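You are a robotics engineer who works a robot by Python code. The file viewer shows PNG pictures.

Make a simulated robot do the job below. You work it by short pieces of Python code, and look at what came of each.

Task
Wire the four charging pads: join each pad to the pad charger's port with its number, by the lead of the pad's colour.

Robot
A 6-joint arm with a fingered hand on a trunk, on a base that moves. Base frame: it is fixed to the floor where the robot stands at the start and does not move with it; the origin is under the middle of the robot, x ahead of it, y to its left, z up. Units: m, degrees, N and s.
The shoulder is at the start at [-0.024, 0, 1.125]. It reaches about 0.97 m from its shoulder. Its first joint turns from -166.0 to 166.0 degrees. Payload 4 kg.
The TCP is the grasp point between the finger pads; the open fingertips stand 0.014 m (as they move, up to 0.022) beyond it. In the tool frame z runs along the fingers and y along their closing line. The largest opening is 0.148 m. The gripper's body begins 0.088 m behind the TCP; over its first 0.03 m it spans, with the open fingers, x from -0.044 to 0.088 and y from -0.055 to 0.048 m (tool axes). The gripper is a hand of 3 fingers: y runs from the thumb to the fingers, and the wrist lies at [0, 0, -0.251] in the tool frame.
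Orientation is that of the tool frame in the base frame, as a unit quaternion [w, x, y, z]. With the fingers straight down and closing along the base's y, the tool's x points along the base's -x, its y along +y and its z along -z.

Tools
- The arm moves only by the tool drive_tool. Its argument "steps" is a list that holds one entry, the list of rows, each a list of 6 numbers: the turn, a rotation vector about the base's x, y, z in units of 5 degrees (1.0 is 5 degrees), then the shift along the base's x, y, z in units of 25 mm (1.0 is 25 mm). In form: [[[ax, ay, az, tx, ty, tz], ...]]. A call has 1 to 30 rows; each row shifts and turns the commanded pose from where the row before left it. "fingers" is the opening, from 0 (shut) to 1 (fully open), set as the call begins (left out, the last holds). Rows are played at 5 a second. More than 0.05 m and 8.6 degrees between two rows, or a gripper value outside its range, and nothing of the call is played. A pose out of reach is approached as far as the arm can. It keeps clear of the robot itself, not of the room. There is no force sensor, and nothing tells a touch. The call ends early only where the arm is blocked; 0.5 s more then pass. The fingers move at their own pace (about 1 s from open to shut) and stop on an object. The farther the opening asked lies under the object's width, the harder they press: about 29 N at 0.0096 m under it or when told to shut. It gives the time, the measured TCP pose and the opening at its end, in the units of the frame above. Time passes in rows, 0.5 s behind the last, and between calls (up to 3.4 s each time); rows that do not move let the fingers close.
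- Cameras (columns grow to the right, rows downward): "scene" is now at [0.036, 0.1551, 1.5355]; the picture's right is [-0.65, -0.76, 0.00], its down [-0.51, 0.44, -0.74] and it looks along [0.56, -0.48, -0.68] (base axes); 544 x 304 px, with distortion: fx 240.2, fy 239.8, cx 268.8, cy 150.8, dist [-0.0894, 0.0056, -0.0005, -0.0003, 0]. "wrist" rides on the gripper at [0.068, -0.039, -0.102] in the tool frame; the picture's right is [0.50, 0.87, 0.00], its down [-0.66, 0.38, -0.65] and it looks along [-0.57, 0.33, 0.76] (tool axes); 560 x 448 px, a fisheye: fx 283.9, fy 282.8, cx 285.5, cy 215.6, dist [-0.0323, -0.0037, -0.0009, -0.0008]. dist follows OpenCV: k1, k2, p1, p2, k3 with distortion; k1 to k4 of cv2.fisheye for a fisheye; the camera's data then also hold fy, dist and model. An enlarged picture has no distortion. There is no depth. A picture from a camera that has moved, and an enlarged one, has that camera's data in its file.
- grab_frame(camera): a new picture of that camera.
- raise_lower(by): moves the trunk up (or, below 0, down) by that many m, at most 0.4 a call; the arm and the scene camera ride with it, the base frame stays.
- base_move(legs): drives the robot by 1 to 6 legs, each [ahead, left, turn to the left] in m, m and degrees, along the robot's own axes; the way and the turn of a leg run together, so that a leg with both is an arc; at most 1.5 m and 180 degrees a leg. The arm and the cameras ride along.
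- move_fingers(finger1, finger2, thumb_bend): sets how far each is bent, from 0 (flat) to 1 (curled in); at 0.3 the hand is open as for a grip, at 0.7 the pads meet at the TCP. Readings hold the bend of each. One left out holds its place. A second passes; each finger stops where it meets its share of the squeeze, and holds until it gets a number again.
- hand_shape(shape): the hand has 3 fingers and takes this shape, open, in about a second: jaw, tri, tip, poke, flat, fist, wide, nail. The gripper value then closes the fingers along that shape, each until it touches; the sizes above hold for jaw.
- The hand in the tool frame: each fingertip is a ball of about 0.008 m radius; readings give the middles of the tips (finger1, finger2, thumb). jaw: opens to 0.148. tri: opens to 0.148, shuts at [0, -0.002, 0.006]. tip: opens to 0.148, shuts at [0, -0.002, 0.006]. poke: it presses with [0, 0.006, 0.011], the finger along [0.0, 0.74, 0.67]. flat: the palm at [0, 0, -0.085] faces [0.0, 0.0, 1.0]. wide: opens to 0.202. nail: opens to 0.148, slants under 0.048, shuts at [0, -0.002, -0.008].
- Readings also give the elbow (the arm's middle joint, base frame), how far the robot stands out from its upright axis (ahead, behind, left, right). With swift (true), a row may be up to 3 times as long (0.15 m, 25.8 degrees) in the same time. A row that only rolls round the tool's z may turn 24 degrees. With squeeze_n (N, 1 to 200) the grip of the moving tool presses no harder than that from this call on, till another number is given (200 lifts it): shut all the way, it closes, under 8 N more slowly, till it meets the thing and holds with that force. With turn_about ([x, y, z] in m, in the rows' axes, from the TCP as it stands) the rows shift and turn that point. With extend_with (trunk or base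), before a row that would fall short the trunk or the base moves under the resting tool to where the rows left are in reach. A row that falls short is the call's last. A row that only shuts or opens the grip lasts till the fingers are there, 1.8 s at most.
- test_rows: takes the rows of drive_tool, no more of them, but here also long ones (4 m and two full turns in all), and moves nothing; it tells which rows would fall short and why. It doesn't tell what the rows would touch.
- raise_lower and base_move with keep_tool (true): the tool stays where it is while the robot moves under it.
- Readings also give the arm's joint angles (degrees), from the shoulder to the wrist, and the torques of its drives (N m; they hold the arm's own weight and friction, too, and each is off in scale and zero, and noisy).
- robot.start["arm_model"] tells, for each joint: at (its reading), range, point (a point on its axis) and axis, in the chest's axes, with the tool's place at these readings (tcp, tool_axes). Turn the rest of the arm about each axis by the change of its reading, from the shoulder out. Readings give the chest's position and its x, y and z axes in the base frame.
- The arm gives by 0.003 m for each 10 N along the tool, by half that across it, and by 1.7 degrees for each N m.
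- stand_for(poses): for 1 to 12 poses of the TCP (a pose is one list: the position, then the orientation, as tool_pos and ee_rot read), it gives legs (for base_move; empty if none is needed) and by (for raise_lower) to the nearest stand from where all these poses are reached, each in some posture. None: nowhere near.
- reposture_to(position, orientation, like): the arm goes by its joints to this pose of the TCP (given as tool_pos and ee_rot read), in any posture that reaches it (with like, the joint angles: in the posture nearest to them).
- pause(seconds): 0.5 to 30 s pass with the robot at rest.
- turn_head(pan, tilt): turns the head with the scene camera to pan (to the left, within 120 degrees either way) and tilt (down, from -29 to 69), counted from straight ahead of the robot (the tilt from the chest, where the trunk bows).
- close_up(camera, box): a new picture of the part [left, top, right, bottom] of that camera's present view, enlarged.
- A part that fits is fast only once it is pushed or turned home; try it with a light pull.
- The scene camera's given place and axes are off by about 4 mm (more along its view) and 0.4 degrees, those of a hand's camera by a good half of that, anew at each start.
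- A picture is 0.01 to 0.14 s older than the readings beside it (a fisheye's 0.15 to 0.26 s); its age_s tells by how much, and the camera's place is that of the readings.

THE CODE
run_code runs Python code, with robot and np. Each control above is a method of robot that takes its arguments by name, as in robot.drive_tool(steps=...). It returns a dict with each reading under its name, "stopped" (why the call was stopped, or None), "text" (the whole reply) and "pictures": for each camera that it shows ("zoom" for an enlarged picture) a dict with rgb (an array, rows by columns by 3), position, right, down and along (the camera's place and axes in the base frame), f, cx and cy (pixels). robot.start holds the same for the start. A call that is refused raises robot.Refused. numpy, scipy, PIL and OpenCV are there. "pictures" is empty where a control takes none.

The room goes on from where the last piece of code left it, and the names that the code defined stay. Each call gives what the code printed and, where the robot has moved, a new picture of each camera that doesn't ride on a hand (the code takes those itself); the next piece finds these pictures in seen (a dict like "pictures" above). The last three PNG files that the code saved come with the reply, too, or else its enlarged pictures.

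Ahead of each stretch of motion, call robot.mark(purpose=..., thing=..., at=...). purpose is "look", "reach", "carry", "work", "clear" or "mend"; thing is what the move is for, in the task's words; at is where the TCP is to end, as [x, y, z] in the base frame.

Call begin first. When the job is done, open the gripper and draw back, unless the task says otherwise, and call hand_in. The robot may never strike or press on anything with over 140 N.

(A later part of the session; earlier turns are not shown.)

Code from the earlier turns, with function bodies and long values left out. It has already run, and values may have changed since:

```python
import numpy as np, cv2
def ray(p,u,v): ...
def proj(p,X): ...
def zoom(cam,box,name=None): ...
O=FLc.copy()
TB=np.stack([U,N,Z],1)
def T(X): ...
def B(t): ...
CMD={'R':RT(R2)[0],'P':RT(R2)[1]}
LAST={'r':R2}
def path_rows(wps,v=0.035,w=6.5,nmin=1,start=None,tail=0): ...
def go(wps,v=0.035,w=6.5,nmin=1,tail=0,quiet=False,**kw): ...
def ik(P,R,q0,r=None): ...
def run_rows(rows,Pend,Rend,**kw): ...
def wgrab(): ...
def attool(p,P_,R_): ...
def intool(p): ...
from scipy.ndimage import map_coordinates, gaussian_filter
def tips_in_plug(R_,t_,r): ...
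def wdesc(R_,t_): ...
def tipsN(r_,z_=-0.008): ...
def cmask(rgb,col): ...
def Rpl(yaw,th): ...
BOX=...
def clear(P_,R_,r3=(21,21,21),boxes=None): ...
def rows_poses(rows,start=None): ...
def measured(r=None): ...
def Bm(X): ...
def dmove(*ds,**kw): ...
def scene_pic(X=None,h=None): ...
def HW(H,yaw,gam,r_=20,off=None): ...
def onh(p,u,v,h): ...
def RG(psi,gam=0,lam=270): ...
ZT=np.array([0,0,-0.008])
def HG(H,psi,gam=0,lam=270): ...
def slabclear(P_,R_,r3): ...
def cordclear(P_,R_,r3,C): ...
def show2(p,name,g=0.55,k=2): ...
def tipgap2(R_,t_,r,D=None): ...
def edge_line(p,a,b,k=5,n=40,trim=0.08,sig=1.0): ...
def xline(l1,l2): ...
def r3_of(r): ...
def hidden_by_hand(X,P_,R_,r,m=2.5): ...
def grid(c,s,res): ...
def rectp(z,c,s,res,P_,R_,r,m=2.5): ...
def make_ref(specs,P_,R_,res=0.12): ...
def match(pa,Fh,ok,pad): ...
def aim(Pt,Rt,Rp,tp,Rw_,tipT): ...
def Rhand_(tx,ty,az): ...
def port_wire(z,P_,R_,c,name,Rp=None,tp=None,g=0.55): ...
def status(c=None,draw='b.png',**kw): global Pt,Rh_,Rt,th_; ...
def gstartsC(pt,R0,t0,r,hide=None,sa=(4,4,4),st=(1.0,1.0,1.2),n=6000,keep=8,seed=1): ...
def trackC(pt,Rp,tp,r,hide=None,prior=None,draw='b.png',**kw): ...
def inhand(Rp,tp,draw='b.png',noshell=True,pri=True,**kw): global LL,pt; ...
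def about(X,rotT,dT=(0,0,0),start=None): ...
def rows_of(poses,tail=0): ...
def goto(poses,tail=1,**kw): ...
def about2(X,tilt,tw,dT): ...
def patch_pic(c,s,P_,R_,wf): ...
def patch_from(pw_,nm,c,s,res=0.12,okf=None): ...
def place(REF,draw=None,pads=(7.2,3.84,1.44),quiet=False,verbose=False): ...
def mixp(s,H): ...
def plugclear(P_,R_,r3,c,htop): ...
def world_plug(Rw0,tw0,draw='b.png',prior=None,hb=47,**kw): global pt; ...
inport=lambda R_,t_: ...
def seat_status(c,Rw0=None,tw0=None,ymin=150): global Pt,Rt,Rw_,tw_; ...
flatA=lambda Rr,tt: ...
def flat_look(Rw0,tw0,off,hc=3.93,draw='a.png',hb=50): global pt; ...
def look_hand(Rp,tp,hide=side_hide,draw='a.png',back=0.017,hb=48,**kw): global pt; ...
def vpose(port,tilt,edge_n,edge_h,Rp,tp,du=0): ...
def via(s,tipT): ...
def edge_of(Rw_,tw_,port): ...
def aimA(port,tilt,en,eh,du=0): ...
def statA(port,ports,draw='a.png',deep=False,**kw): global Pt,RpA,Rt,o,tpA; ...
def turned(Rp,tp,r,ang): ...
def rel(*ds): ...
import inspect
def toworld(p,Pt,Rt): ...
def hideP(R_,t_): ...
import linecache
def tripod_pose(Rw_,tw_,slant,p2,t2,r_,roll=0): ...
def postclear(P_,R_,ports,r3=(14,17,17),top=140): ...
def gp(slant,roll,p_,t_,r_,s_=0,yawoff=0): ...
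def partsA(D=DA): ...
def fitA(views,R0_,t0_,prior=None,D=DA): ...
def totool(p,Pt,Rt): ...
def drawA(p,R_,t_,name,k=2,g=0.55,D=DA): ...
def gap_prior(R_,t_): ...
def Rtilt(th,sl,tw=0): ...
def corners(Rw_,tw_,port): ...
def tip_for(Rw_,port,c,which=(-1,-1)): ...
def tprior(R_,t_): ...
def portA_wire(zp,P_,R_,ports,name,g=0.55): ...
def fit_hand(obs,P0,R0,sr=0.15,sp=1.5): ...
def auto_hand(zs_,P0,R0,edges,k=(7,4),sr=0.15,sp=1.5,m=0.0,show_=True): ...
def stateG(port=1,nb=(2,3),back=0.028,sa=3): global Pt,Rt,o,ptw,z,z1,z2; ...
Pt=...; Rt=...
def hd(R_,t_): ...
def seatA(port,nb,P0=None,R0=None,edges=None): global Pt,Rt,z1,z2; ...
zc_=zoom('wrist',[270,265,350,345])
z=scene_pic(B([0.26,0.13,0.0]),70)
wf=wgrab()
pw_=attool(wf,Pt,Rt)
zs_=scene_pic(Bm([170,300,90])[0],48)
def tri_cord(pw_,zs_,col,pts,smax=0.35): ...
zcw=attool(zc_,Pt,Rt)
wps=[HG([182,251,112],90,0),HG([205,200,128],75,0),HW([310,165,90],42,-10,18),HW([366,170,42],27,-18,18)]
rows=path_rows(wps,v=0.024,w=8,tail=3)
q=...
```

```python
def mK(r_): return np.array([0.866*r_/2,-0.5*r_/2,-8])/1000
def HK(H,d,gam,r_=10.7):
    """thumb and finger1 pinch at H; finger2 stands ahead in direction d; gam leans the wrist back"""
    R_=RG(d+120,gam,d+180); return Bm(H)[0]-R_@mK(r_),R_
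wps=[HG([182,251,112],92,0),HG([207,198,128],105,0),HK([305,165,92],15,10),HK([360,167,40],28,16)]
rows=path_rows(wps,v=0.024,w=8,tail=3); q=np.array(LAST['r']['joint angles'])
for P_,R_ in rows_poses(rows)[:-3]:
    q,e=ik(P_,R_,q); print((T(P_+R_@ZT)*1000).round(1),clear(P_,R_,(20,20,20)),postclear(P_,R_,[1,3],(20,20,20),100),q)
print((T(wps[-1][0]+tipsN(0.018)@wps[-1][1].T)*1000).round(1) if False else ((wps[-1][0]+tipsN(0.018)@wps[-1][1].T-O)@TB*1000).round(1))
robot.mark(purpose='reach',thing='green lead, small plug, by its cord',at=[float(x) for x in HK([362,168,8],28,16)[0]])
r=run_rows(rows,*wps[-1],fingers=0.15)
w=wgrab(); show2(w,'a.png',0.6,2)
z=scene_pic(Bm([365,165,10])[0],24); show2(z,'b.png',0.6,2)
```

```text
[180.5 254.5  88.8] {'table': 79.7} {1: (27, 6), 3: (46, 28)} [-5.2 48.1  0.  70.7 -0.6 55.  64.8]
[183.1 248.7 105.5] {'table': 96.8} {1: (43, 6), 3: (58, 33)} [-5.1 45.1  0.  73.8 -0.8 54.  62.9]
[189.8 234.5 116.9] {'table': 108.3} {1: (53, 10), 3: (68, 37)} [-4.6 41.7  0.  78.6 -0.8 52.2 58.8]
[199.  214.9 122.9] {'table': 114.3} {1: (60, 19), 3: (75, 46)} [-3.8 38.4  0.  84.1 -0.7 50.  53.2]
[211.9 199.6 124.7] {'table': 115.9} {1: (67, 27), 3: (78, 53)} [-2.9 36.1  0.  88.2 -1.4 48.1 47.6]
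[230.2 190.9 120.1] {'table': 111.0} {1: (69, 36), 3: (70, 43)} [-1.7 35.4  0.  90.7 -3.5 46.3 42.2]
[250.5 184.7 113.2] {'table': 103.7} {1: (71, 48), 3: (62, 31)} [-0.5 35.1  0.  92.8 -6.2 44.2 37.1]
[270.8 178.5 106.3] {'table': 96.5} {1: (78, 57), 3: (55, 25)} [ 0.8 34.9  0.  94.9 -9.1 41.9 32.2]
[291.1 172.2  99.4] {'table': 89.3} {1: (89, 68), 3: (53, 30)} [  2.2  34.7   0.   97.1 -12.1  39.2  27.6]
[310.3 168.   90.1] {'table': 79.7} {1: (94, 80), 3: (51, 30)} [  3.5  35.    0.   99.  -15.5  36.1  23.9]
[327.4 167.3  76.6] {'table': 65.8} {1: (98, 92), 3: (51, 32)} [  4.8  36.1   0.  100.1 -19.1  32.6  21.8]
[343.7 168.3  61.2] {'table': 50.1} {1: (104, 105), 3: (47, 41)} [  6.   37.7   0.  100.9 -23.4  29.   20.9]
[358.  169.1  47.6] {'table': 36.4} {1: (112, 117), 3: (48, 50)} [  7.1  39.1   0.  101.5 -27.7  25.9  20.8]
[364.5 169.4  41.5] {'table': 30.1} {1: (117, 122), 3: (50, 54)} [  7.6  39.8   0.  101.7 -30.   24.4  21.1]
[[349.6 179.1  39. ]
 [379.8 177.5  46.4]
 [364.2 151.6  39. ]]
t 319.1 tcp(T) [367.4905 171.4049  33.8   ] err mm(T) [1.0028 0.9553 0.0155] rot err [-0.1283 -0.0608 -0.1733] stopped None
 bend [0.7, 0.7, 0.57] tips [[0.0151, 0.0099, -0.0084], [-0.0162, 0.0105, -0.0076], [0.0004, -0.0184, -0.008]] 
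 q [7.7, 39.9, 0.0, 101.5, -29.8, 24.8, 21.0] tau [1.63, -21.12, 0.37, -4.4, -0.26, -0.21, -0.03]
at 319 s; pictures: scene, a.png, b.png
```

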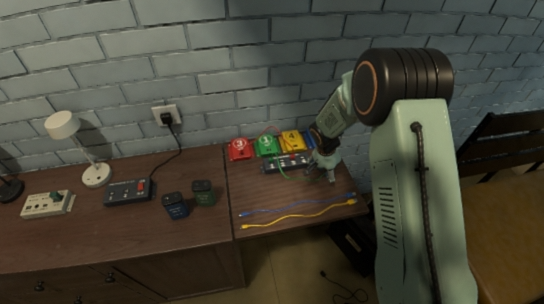

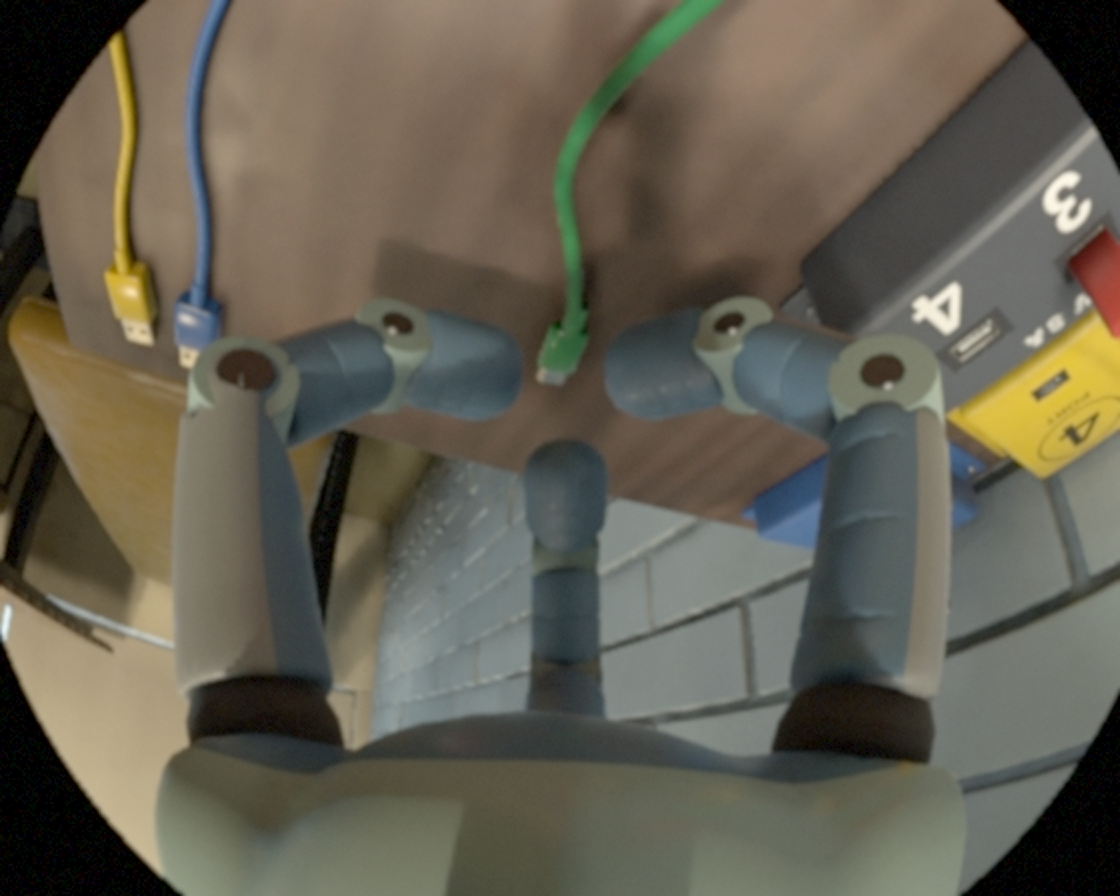

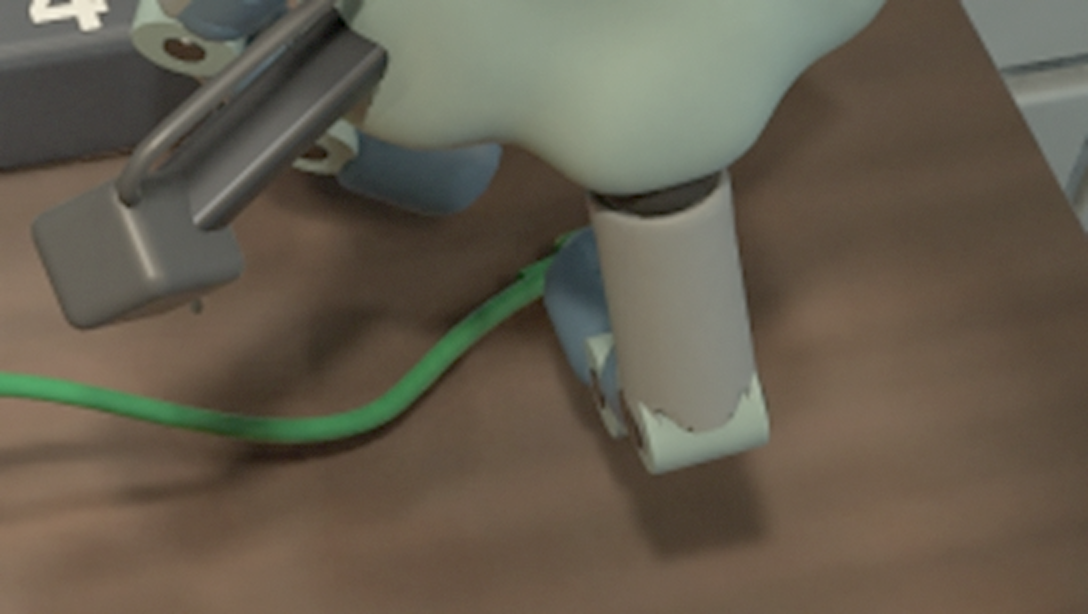

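```python
Pm,Rm=measured(); Pt=0.5*(Pm+CMD['P']+TB@np.array([0.3,0.8,0.3])/1000); Rt=Rm
zc_=zoom('wrist',[235,95,335,195]); zcw=attool(zc_,Pt,Rt); show2(zc_,'a.png')
m=cmask(zc_['rgb'],'green'); pts=[]
for v in range(5,340,22):
    u_=np.where(m[v])[0]
    if len(u_): pts.append((u_.mean(),v)); 
print([(np.round(p,0).tolist(),int(m[p[1]].sum())) for p in pts])
tri_cord(zcw,z,'green',np.array(pts))
R0=Rpl(14,0); t0=Bm([401.6,182.8,3.05])[0]
flatC=lambda R_,t_:[(T(t_)[2]*1000-3.05)/0.4,np.degrees(R_[2,2])/1.0,np.degrees(R_[2,0])/1.0]
Rw_,tw_=world_plug(R0,t0,draw='b.png',prior=flatC,sa=(2,6,2),st=(3,1,3))
print('pivot',(T(tw_-Rw_[:,2]*0.0245)*1000).round(1))
```

```text
[([263.0, 5.0], 48), ([264.0, 27.0], 48), ([266.0, 49.0], 47), ([268.0, 71.0], 46), ([272.0, 93.0], 45), ([276.0, 115.0], 46), ([279.0, 137.0], 45), ([282.0, 159.0], 44), ([285.0, 181.0], 43), ([287.0, 203.0], 40), ([289.0, 225.0], 39), ([290.0, 247.0], 38), ([291.0, 269.0], 38), ([292.0, 291.0], 38), ([292.0, 313.0], 40), ([299.0, 335.0], 57)]
[263.   5.] [[337.0, 155.0, 4.0, 36]]
[264.  27.] [[339.0, 155.0, 4.0, 36]]
[266.  49.] [[340.0, 156.0, 4.0, 37]]
[268.  71.] [[342.0, 158.0, 4.0, 37]]
[272.  93.] [[344.0, 159.0, 4.0, 36]]
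[276. 115.] [[346.0, 160.0, 4.0, 38]]
[279. 137.] [[348.0, 162.0, 4.0, 38]]
[282. 159.] [[349.0, 163.0, 4.0, 39]]
[285. 181.] [[351.0, 164.0, 4.0, 40]]
[287. 203.] [[353.0, 165.0, 4.0, 40]]
[289. 225.] [[356.0, 167.0, 3.0, 40]]
[290. 247.] [[359.0, 169.0, 3.0, 38]]
[291. 269.] [[361.0, 170.0, 2.0, 38]]
[292. 291.] [[364.0, 172.0, 2.0, 37]]
[292. 313.] [[367.0, 173.0, 2.0, 37]]
[299. 335.] [[369.0, 175.0, 2.0, 36]]
   tool tip [-24.33   8.03  39.24] axis tilt x -69.01 y 13.62 normal az 151.1 147 219
   tool tip [-24.33   8.03  39.24] axis tilt x -69.01 y 13.62 normal az 151.1 147 219
   tool tip [-24.33   8.03  39.25] axis tilt x -69.01 y 13.62 normal az 151.1 147 219
tip [400.49 182.96   3.14] axis [ 0.976  0.218 -0.004] (yaw 12.6) top [ 0.004 -0.001  1.   ]
pivot [376.6 177.6   3.2]
at 319 s; pictures: a.png, b.png
```

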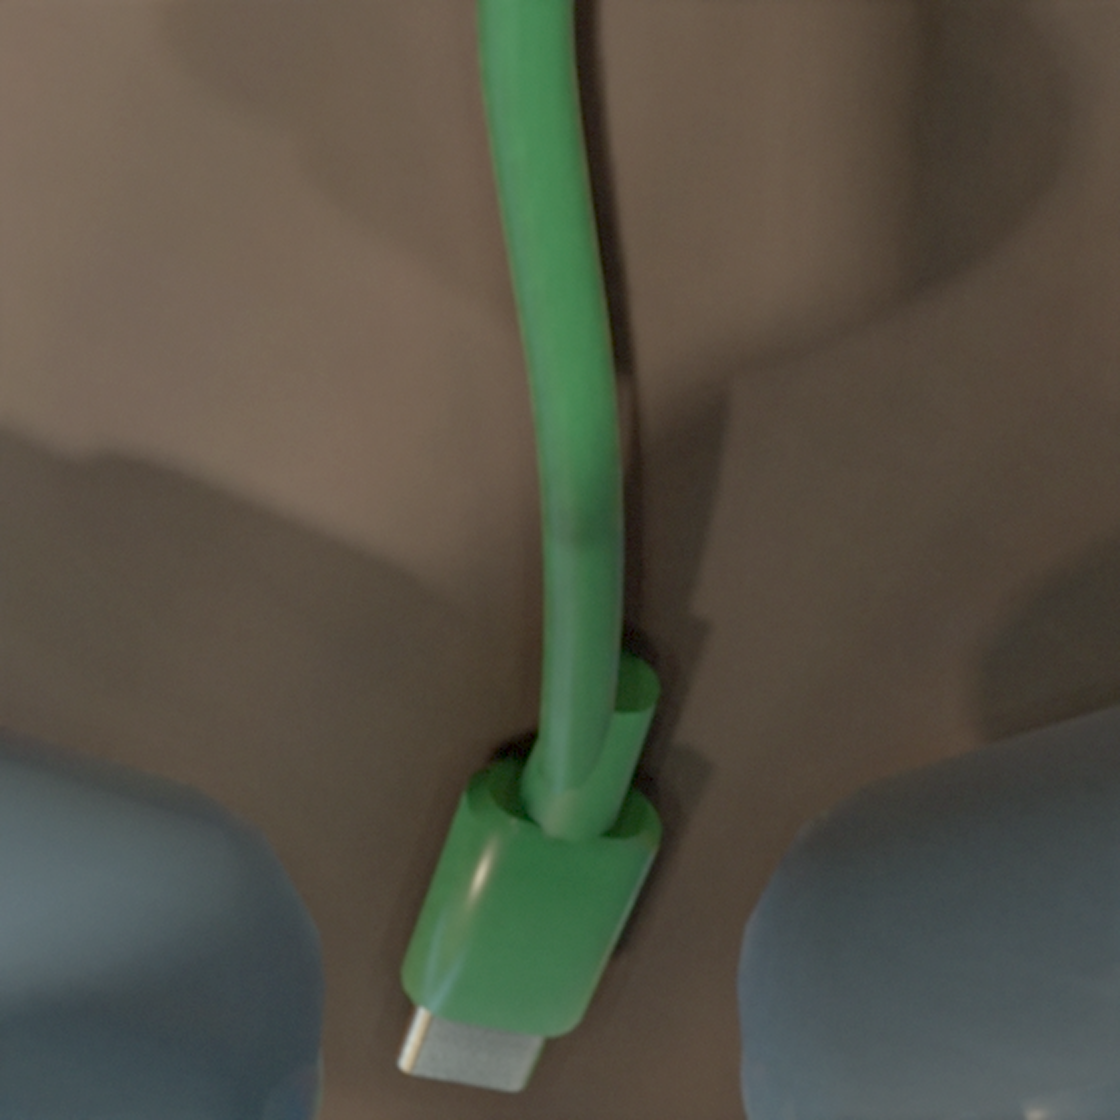

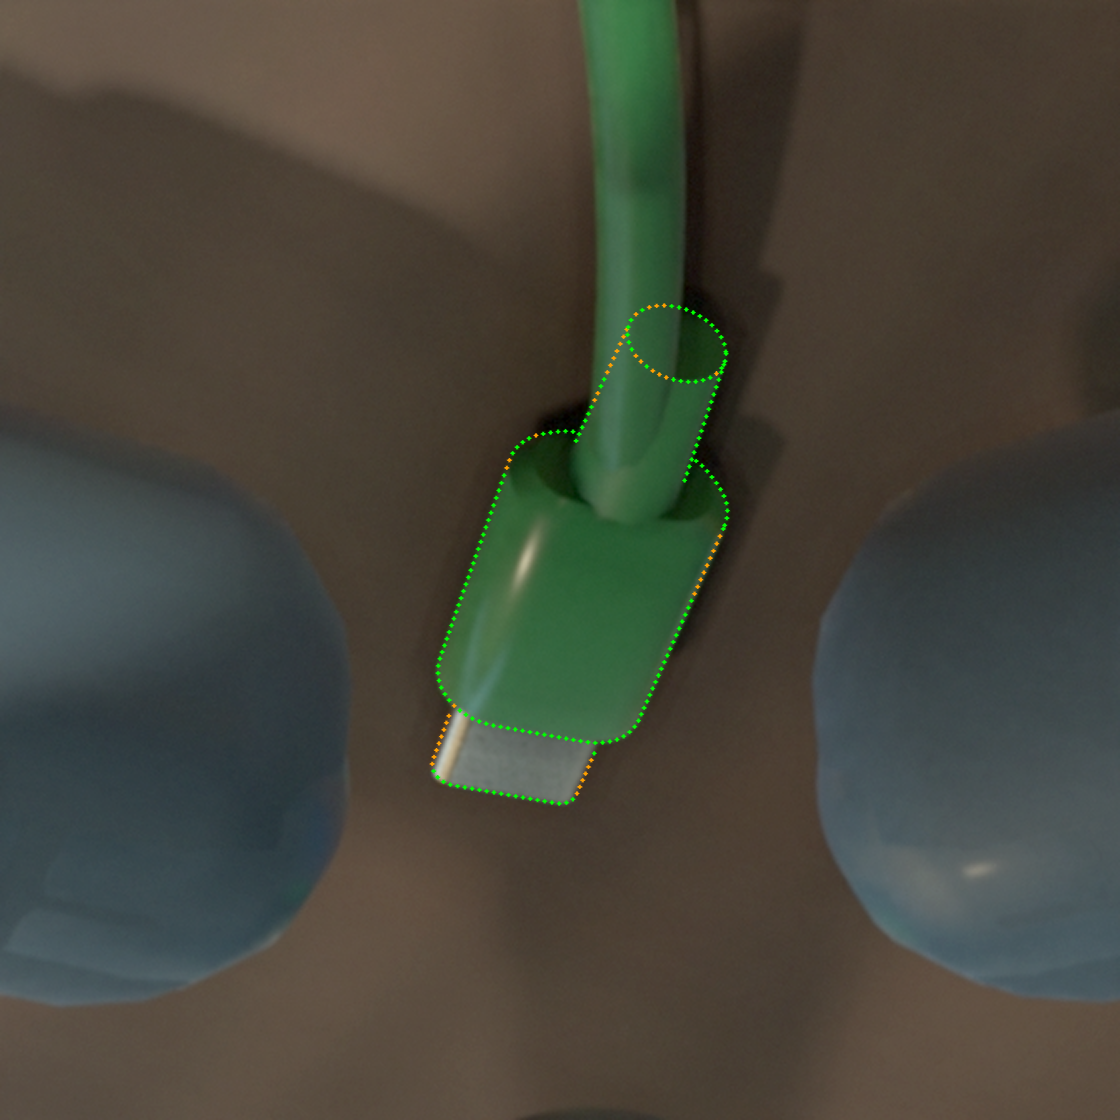

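```python
RwC,twC=Rw_,tw_; off=Pt-CMD['P']; dR=Rt@CMD['R'].T
yawC=np.degrees(np.arctan2(*(RwC[:,2]@TB)[[1,0]])); H=T(twC-RwC[:,2]*0.017)*1000; H[2]=8.2
def cmdp(PR): return PR[0]-off,dR.T@PR[1]
wps=[cmdp(HK(H+[-1,0,12],yawC,14,14.5)),cmdp(HK(H,yawC,14,14.5))]
print(clear(*HK(H,yawC,14,14.5),(18.6,)*3))
robot.mark(purpose='reach',thing='green lead, small plug',at=[float(x) for x in wps[-1][0]])
r=go(wps,v=0.008,w=5,tail=3)
Pm,Rm=measured(); Pt=0.5*(Pm+CMD['P']+off); Rt=Rm
Rw_,tw_=world_plug(RwC,twC,draw='b.png',prior=lambda R_,t_:[(T(t_)[2]*1000-3.05)/1.5,np.degrees(R_[2,2])/1.0,np.degrees(R_[2,0])/1.0],sa=(2,3,2),st=(1.5,1,1.5))
print(tips_in_plug(Rt.T@Rw_,Rt.T@(tw_-Pt),r).round(1))
```

```text
{'charger': (6.5, 12), 'flangeR': (14.4, 5), 'table': -0.9}
t 321.4 tcp(T) [391.6022 181.8091   1.9   ] err mm(T) [-0.4043  1.4783 -0.1338] rot err [0.2412 0.0146 0.0484] stopped None
 bend [0.7, 0.7, 0.57] tips [[0.0151, 0.0099, -0.0084], [-0.0162, 0.0105, -0.0076], [0.0, -0.0181, -0.0091]] 
 q [10.2, 46.4, 0.0, 93.3, -24.0, 29.1, 27.9] tau [1.97, -20.47, 0.34, -4.09, -0.06, -0.17, -0.11]
   tool tip [-6.98  2.98  1.42] axis tilt x -57.23 y 28.54 normal az 148.4 158 222
   tool tip [-6.98  2.98  1.42] axis tilt x -57.23 y 28.54 normal az 148.4 158 222
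   tool tip [-6.98  2.97  1.42] axis tilt x -57.22 y 28.55 normal az 148.4 158 222
tip [399.8  182.31   2.48] axis [ 0.976  0.215 -0.013] (yaw 12.4) top [0.012 0.003 1.   ]
[[ 16.9   5.6 -17.8]
 [  1.9  11.7   9. ]
 [-14.9   5.8 -18.6]]
at 321 s; pictures: scene, b.png
```

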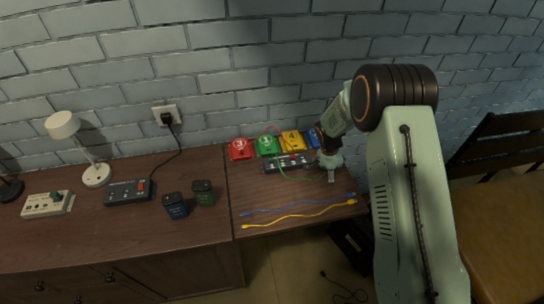

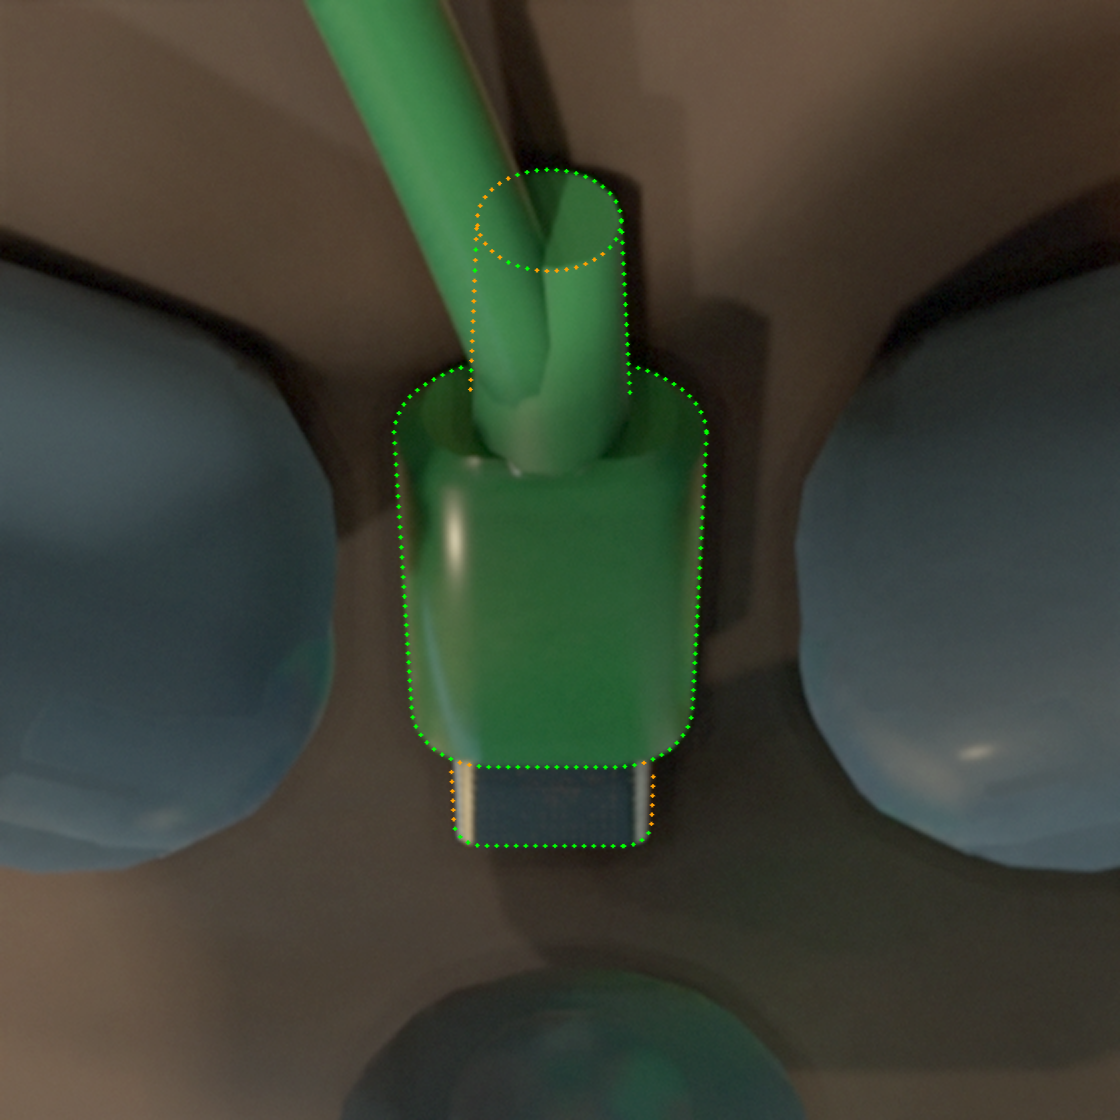

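```python
r=dmove([0.2,-0.7,-0.9],[0,0,0],tail=2,fingers=0.055,squeeze_n=4.5)
Rp_,tp_=Rt.T@Rw_,Rt.T@(tw_-Pt)
robot.mark(purpose='carry',thing='green lead, small plug: hang it over the front edge to turn it nose-down',at=[float(x) for x in HK([215,-50,14],300,5,14.5)[0]])
r=dmove([0,0,3],[0,0,6],[-1,-1,7],[-2,-2,6],tail=3)
q=proj(intool(wgrab()),tp_-Rp_[:,2]*0.017)[0]; pt=intool(zoom('wrist',[q[0]-47,q[1]-47,q[0]+47,q[1]+47]))
L=trackC(pt,Rp_,tp_,r,None,None,'b.png',sa=(15,3,3),st=(1,1.5,1.5)); print(tips_in_plug(L[0][0],L[0][1],r).round(1))
Pm,Rm=measured(); print(wdesc(Rm@L[0][0],Pm+Rm@L[0][1]))
```

```text
t 322.5 tcp(T) [391.6874 180.1621   1.2   ] err mm(T) [-0.519   0.5312  0.0662] rot err [ 0.2408 -0.1463  0.0438] stopped None
 bend [0.73, 0.75, 0.6] tips [[0.0102, 0.008, -0.009], [-0.0079, 0.0047, -0.0118], [-0.0002, -0.0136, -0.0089]] 
 q [10.1, 46.5, 0.0, 93.4, -24.2, 29.0, 28.0] tau [1.67, -20.95, 0.52, -4.43, -0.13, -0.24, -0.12]
t 324.0 tcp(T) [389.9691 177.2316  23.1   ] err mm(T) [ 0.7627  0.6008 -0.0338] rot err [ 0.2408 -0.1463  0.0438] stopped None
 bend [0.72, 0.74, 0.6] tips [[0.0124, 0.0064, -0.0076], [-0.0095, 0.005, -0.01], [0.0002, -0.014, -0.0079]] 
 q [9.9, 43.6, 0.0, 94.9, -23.4, 30.3, 27.3] tau [2.19, -22.06, 0.11, -4.92, -0.16, -0.16, -0.08]
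   tool tip [-8.48  4.23  2.88] axis tilt x -57.36 y 28.91 normal az 159.7 98 161
   tool tip [-8.47  4.23  2.88] axis tilt x -57.35 y 28.90 normal az 159.7 98 162
   tool tip [-8.43  4.2   2.83] axis tilt x -57.32 y 28.91 normal az 159.5 98 161
[[ 12.5   5.6 -19. ]
 [  0.7  12.8  -1.8]
 [-11.2   6.9 -18.7]]
tip [399.72 178.86  22.62] axis [0.976 0.219 0.006] (yaw 12.7) top [ 0.005 -0.047  0.999]
at 324 s; pictures: scene, b.png
```

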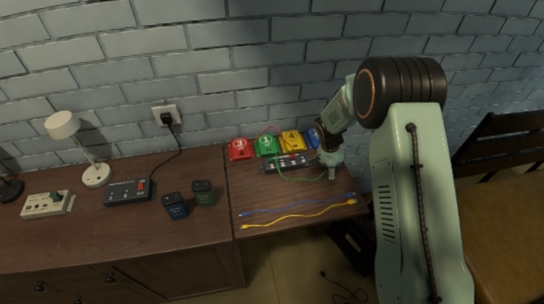

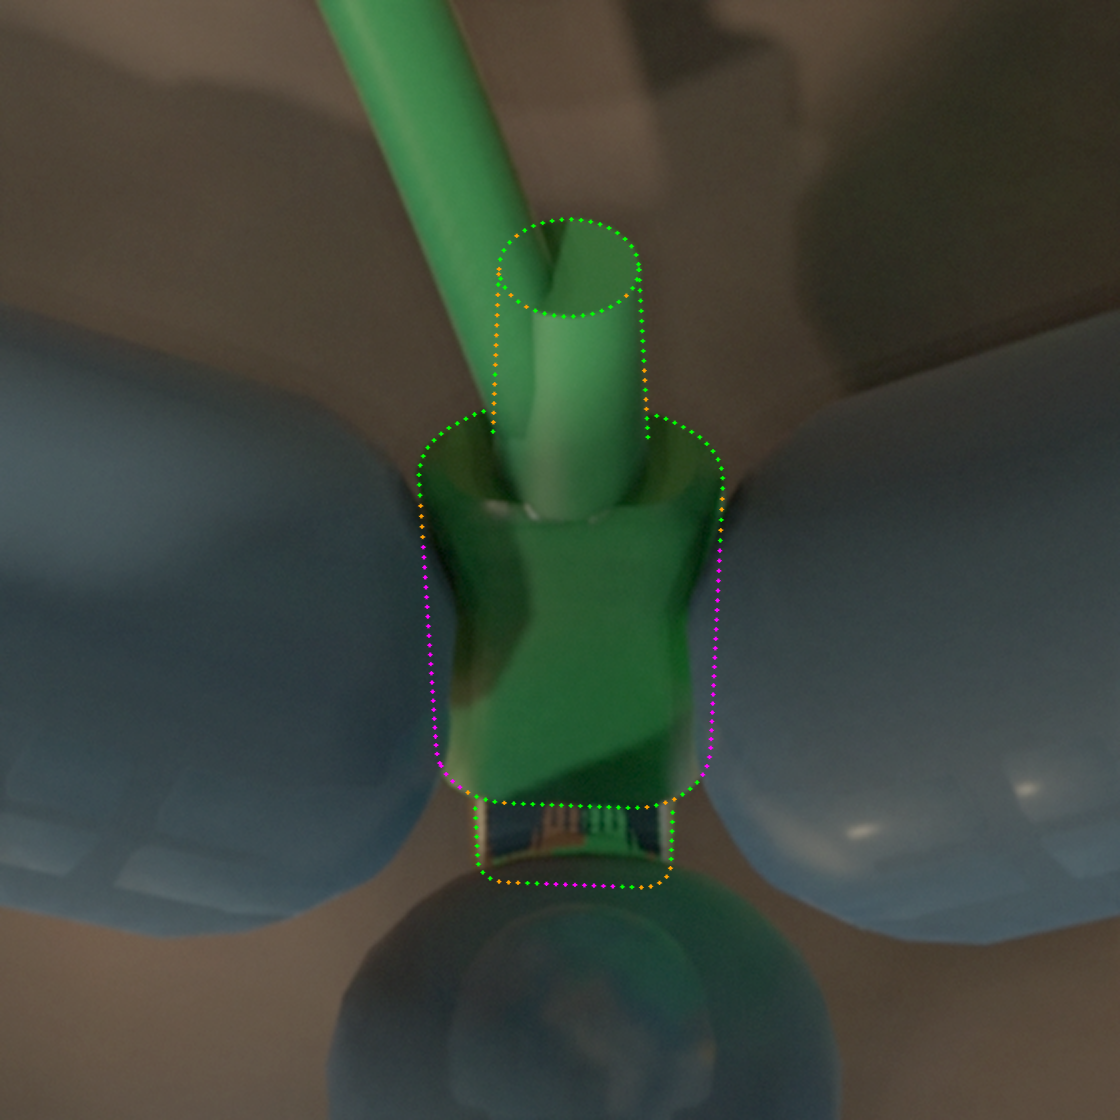

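```python
RpC,tpC=L[0][0],L[0][1]
wps=[HK([395,150,65],5,14,14),HK([392,85,85],-12,14,14),HK([345,10,85],-32,14,14),HK([275,-35,70],-50,13,14),HK([226,-47,35],-60,12,14),HK([220,-47,14],-60,12,14)]
rows=path_rows(wps,v=0.02,w=7,tail=3); q=np.array(LAST['r']['joint angles'])
for P_,R_ in rows_poses(rows)[:-3]:
    q,e=ik(P_,R_,q); pv_=T(P_+R_@(tpC-RpC[:,2]*0.0245))*1000; print(pv_.round(0),round(np.linalg.norm(pv_-[179.5,246.3,64])),slabclear(P_,R_,(14,11,14)),q,e if e>0.001 else '')
print(len(rows))
```

```text
[377. 169.  29.] 215 (26.6, 38) [ 10.2  42.6   0.   95.7 -23.   30.9  27.9] 
[383. 160.  42.] 222 (39.7, 38) [ 10.8  40.6   0.   97.3 -22.6  31.9  29.5] 
[387. 149.  55.] 230 (52.9, 38) [ 11.5  38.3   0.   99.2 -22.2  33.   31.9] 
[388. 134.  63.] 237 (61.3, 0) [ 11.9  36.2   0.  101.8 -22.4  33.4  35.9] 
[387. 116.  69.] 245 (66.8, 0) [ 12.1  34.3   0.  104.9 -22.7  33.4  40.7] 
[387.  99.  74.] 254 (72.2, 0) [ 12.4  32.3   0.  107.8 -22.7  33.6  45.2] 
[382.  82.  78.] 261 (75.7, 38) [ 12.4  30.6   0.  110.7 -22.8  33.5  50. ] 
[374.  66.  78.] 265 (76.4, 0) [ 11.8  29.3   0.  113.5 -23.   33.3  55.2] 
[364.  51.  78.] 269 (76.4, 38) [ 11.   28.    0.  116.3 -23.1  33.   60.5] 
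[354.  35.  78.] 274 (76.4, 38) [ 10.2  26.8   0.  119.1 -23.   32.6  65.6] 
[344.  20.  78.] 280 (76.2, 38) [  9.3  25.6   0.  121.7 -22.7  32.2  70.6] 
[331.   8.  76.] 283 (74.4, 0) [  8.1  24.9   0.  123.9 -22.1  31.7  75.6] 
[316.  -2.  73.] 284 (71.2, 0) [  6.4  24.5   0.  125.7 -21.2  31.2  80.7] 
[300. -12.  70.] 285 (68.3, 0) [  4.7  24.3   0.  127.5 -20.1  30.5  85.6] 
[285. -22.  67.] 288 (66.9, 0) [  2.9  24.    0.  129.1 -18.9  29.7  90.5] 
[270. -30.  61.] 290 (63.4, 5) [  1.   24.3   0.  130.5 -17.7  28.6  95.2] 
[255. -34.  52.] 291 (55.1, 5) [ -0.9  25.5   0.  131.1 -16.7  27.1  99.7] 
[240. -38.  41.] 291 (45.9, 5) [ -2.9  27.    0.  131.5 -15.8  25.4 104.1] 
[226. -41.  29.] 293 (36.1, 5) [ -4.6  28.9   0.  131.6 -15.2  23.5 108. ] 
[219. -42.  15.] 295 (25.2, 5) [ -5.7  31.2   0.  131.3 -15.6  21.6 110.6] 
[216. -42.   8.] 296 (19.6, 5) [ -6.   32.4   0.  131.  -16.2  20.7 111.6] 
24
at 324 s; pictures: none, as the robot has not moved
```

```python
r=run_rows(rows,*wps[-1])
w=wgrab(); show2(w,'a.png',0.6,2)
z=scene_pic(Bm([215,60,10])[0],70); show2(z,'c.png',0.6,2)
q=proj(intool(wgrab()),tpC-RpC[:,2]*0.017)[0]; pt=intool(zoom('wrist',[q[0]-47,q[1]-47,q[0]+47,q[1]+47]))
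L=trackC(pt,RpC,tpC,r,None,None,'b.png',sa=(15,3,3),st=(1,1.5,1.5)); print(tips_in_plug(L[0][0],L[0][1],r).round(1))
Pm,Rm=measured(); print(wdesc(Rm@L[0][0],Pm+Rm@L[0][1]))
```

```text
t 328.9 tcp(T) [225.4923 -53.3312   7.4   ] err mm(T) [ 1.2372  1.0388 -0.2302] rot err [ 0.0497 -0.0967 -0.2268] stopped None
 bend [0.72, 0.74, 0.6] tips [[0.011, 0.0072, -0.0079], [-0.0095, 0.005, -0.01], [-0.0006, -0.0136, -0.0087]] 
 q [-5.8, 32.4, 0.0, 130.9, -16.1, 20.8, 111.5] tau [1.43, -16.55, 0.37, -1.85, 0.07, -0.03, -0.11]
   tool tip [-9.36  4.    4.88] axis tilt x -60.70 y 24.63 normal az 172.9 99 169
   tool tip [-9.29  3.94  4.81] axis tilt x -60.68 y 24.59 normal az 173.9 99 170
   tool tip [-9.25  3.93  4.76] axis tilt x -60.66 y 24.59 normal az 173.4 98 169
[[ 12.3   7.  -19.7]
 [  2.1  14.4  -3.3]
 [-11.3  10.2 -18.5]]
tip [229.85 -63.39   4.72] axis [ 0.429 -0.902 -0.051] (yaw -64.5) top [-0.072 -0.09   0.993]
at 329 s; pictures: scene, a.png, c.png, b.png
```

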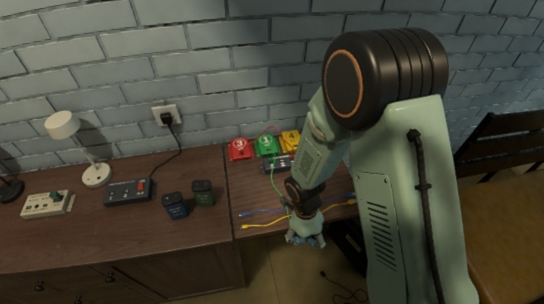

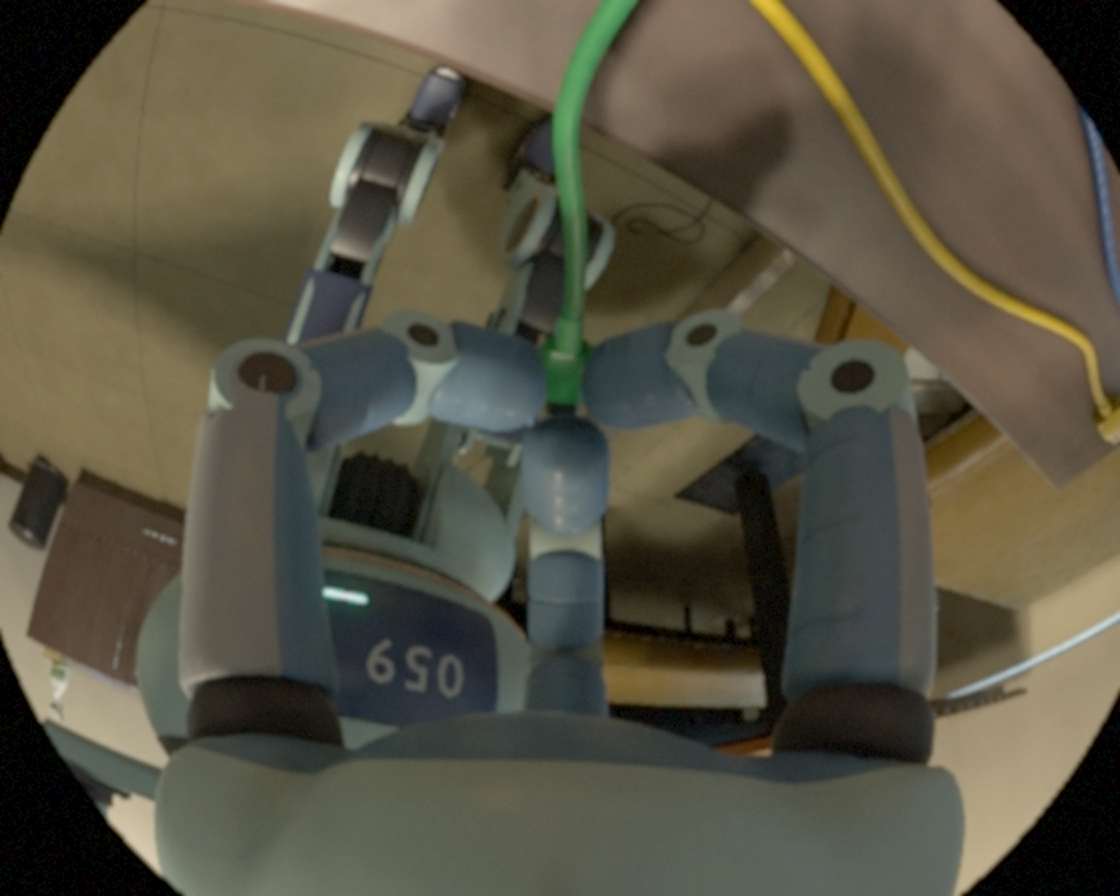

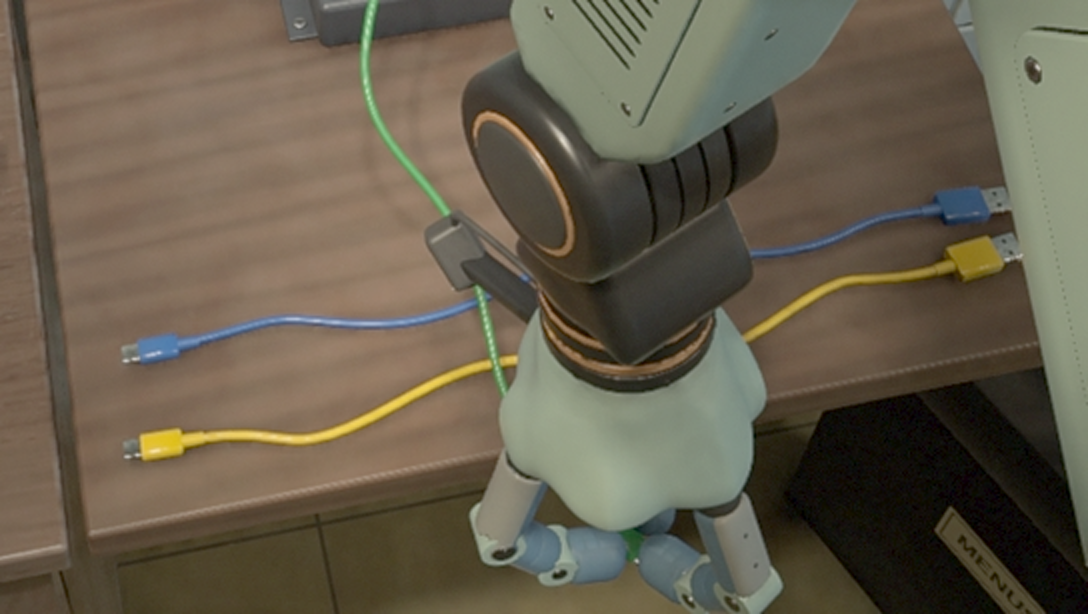

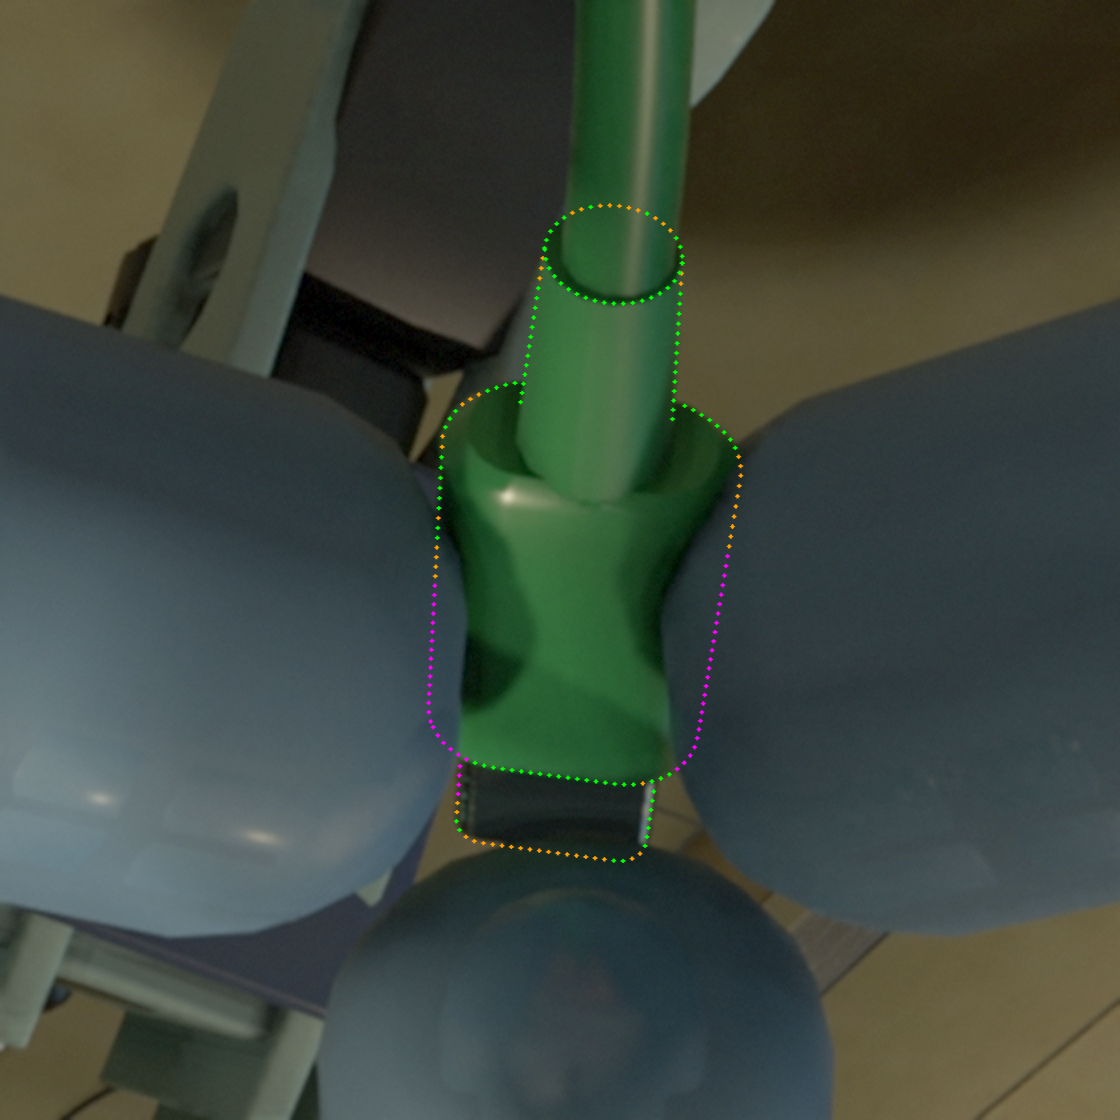

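```python
robot.mark(purpose='clear',thing='green lead, small plug: let it hang',at=[float(x) for x in CMD['P']])
r=dmove([0,0,0],[0,1,1],[0,2,1],tail=5,fingers=0.16,squeeze_n=200)
w=wgrab(); show2(w,'a.png',0.6,2)
Pm,Rm=measured(); Pt=0.5*(Pm+CMD['P']+off); Rt=Rm
q=proj(attool(w,Pt,Rt),Bm([210,-27,-35]))[0]; print(q)
zc_=zoom('wrist',[q[0]-50,q[1]-50,q[0]+50,q[1]+50]); show2(zc_,'b.png')
z=scene_pic(Bm([215,-35,-30])[0],24); show2(z,'c.png',0.6,2)
```

```text
t 331.3 tcp(T) [225.6885 -50.5525   9.2   ] err mm(T) [ 1.4333  0.8175 -0.4302] rot err [ 0.1625 -0.0799 -0.2224] stopped None
 bend [0.69, 0.7, 0.57] tips [[0.0169, 0.0104, -0.0076], [-0.017, 0.009, -0.0083], [-0.0004, -0.0202, -0.0083]] 
 q [-5.7, 32.2, 0.0, 130.6, -15.8, 21.3, 111.0] tau [1.32, -16.5, 0.17, -2.0, -0.02, -0.02, -0.1]
[280.3456  93.3978]
at 332 s; pictures: scene, a.png, b.png, c.png
```

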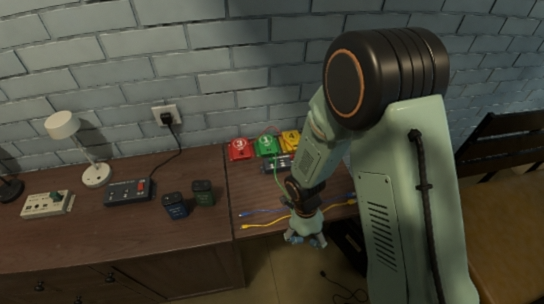

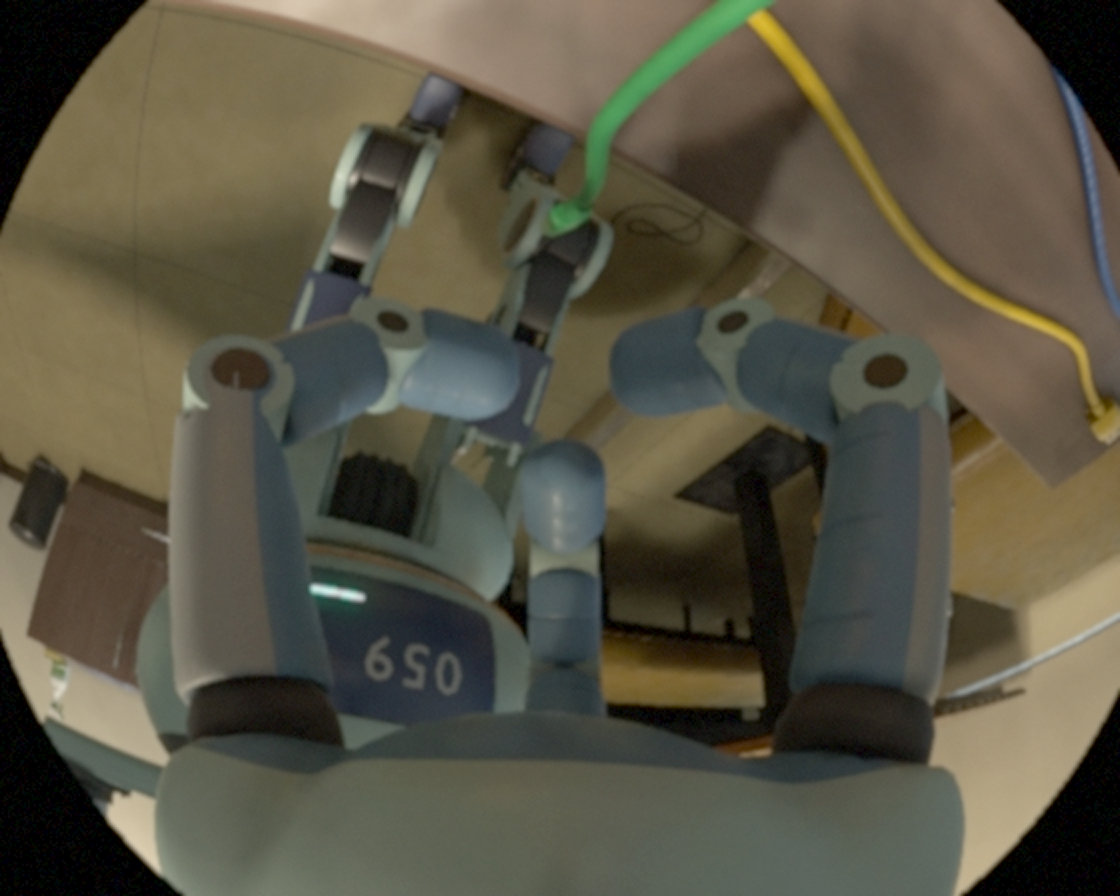

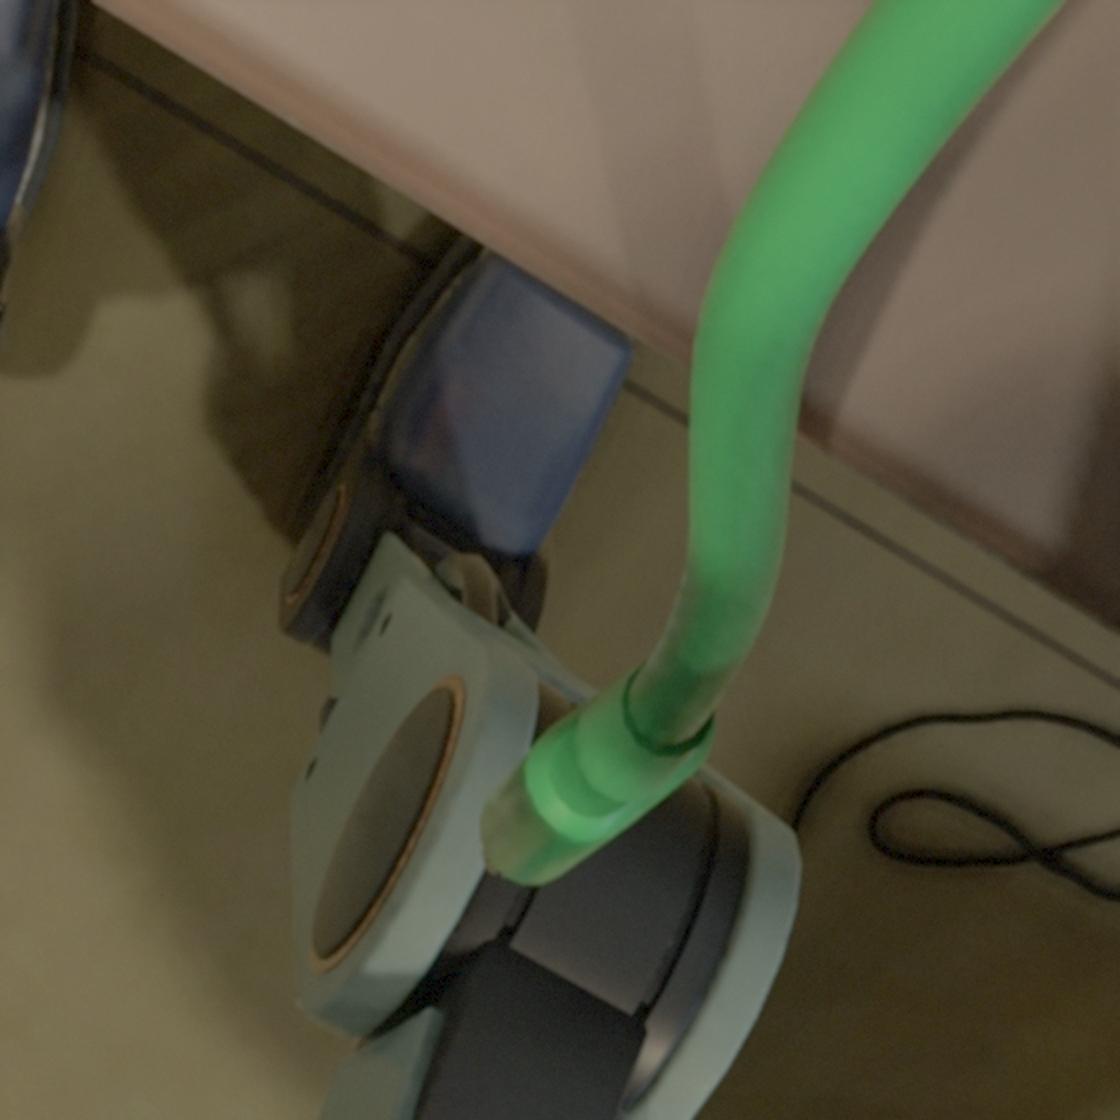

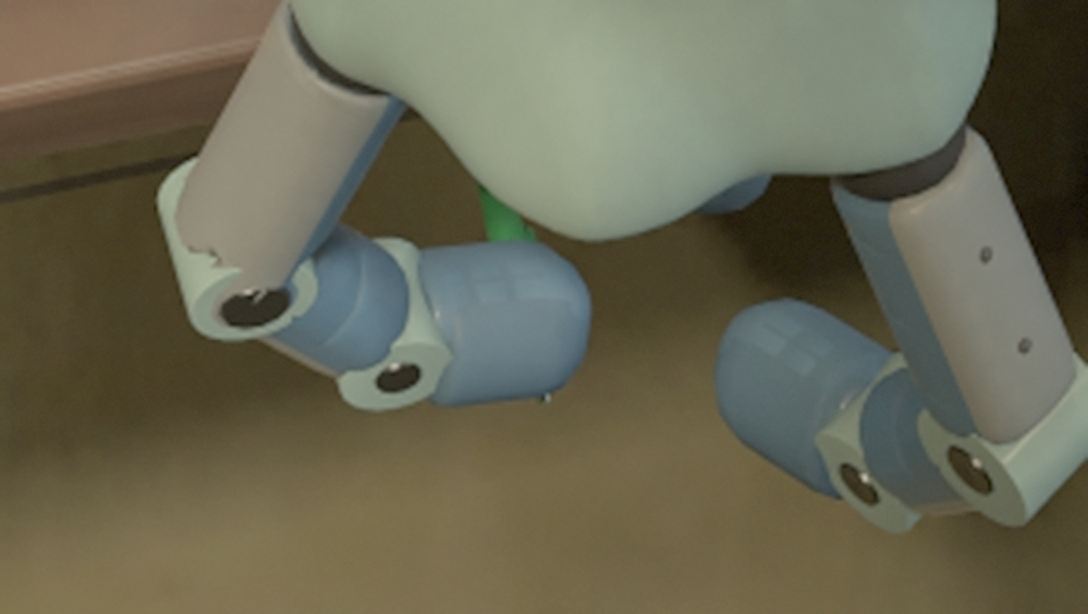

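```python
zc_=zoom('wrist',[284-46,108-46,284+46,108+46]); show2(zc_,'a.png'); print(robot.grab_frame(camera='wrist')['text'][:200])
z=scene_pic(Bm([215,-35,-30])[0],24); show2(z,'c.png',0.6,2)
```

```text
taken
at 332 s; pictures: a.png, c.png
```

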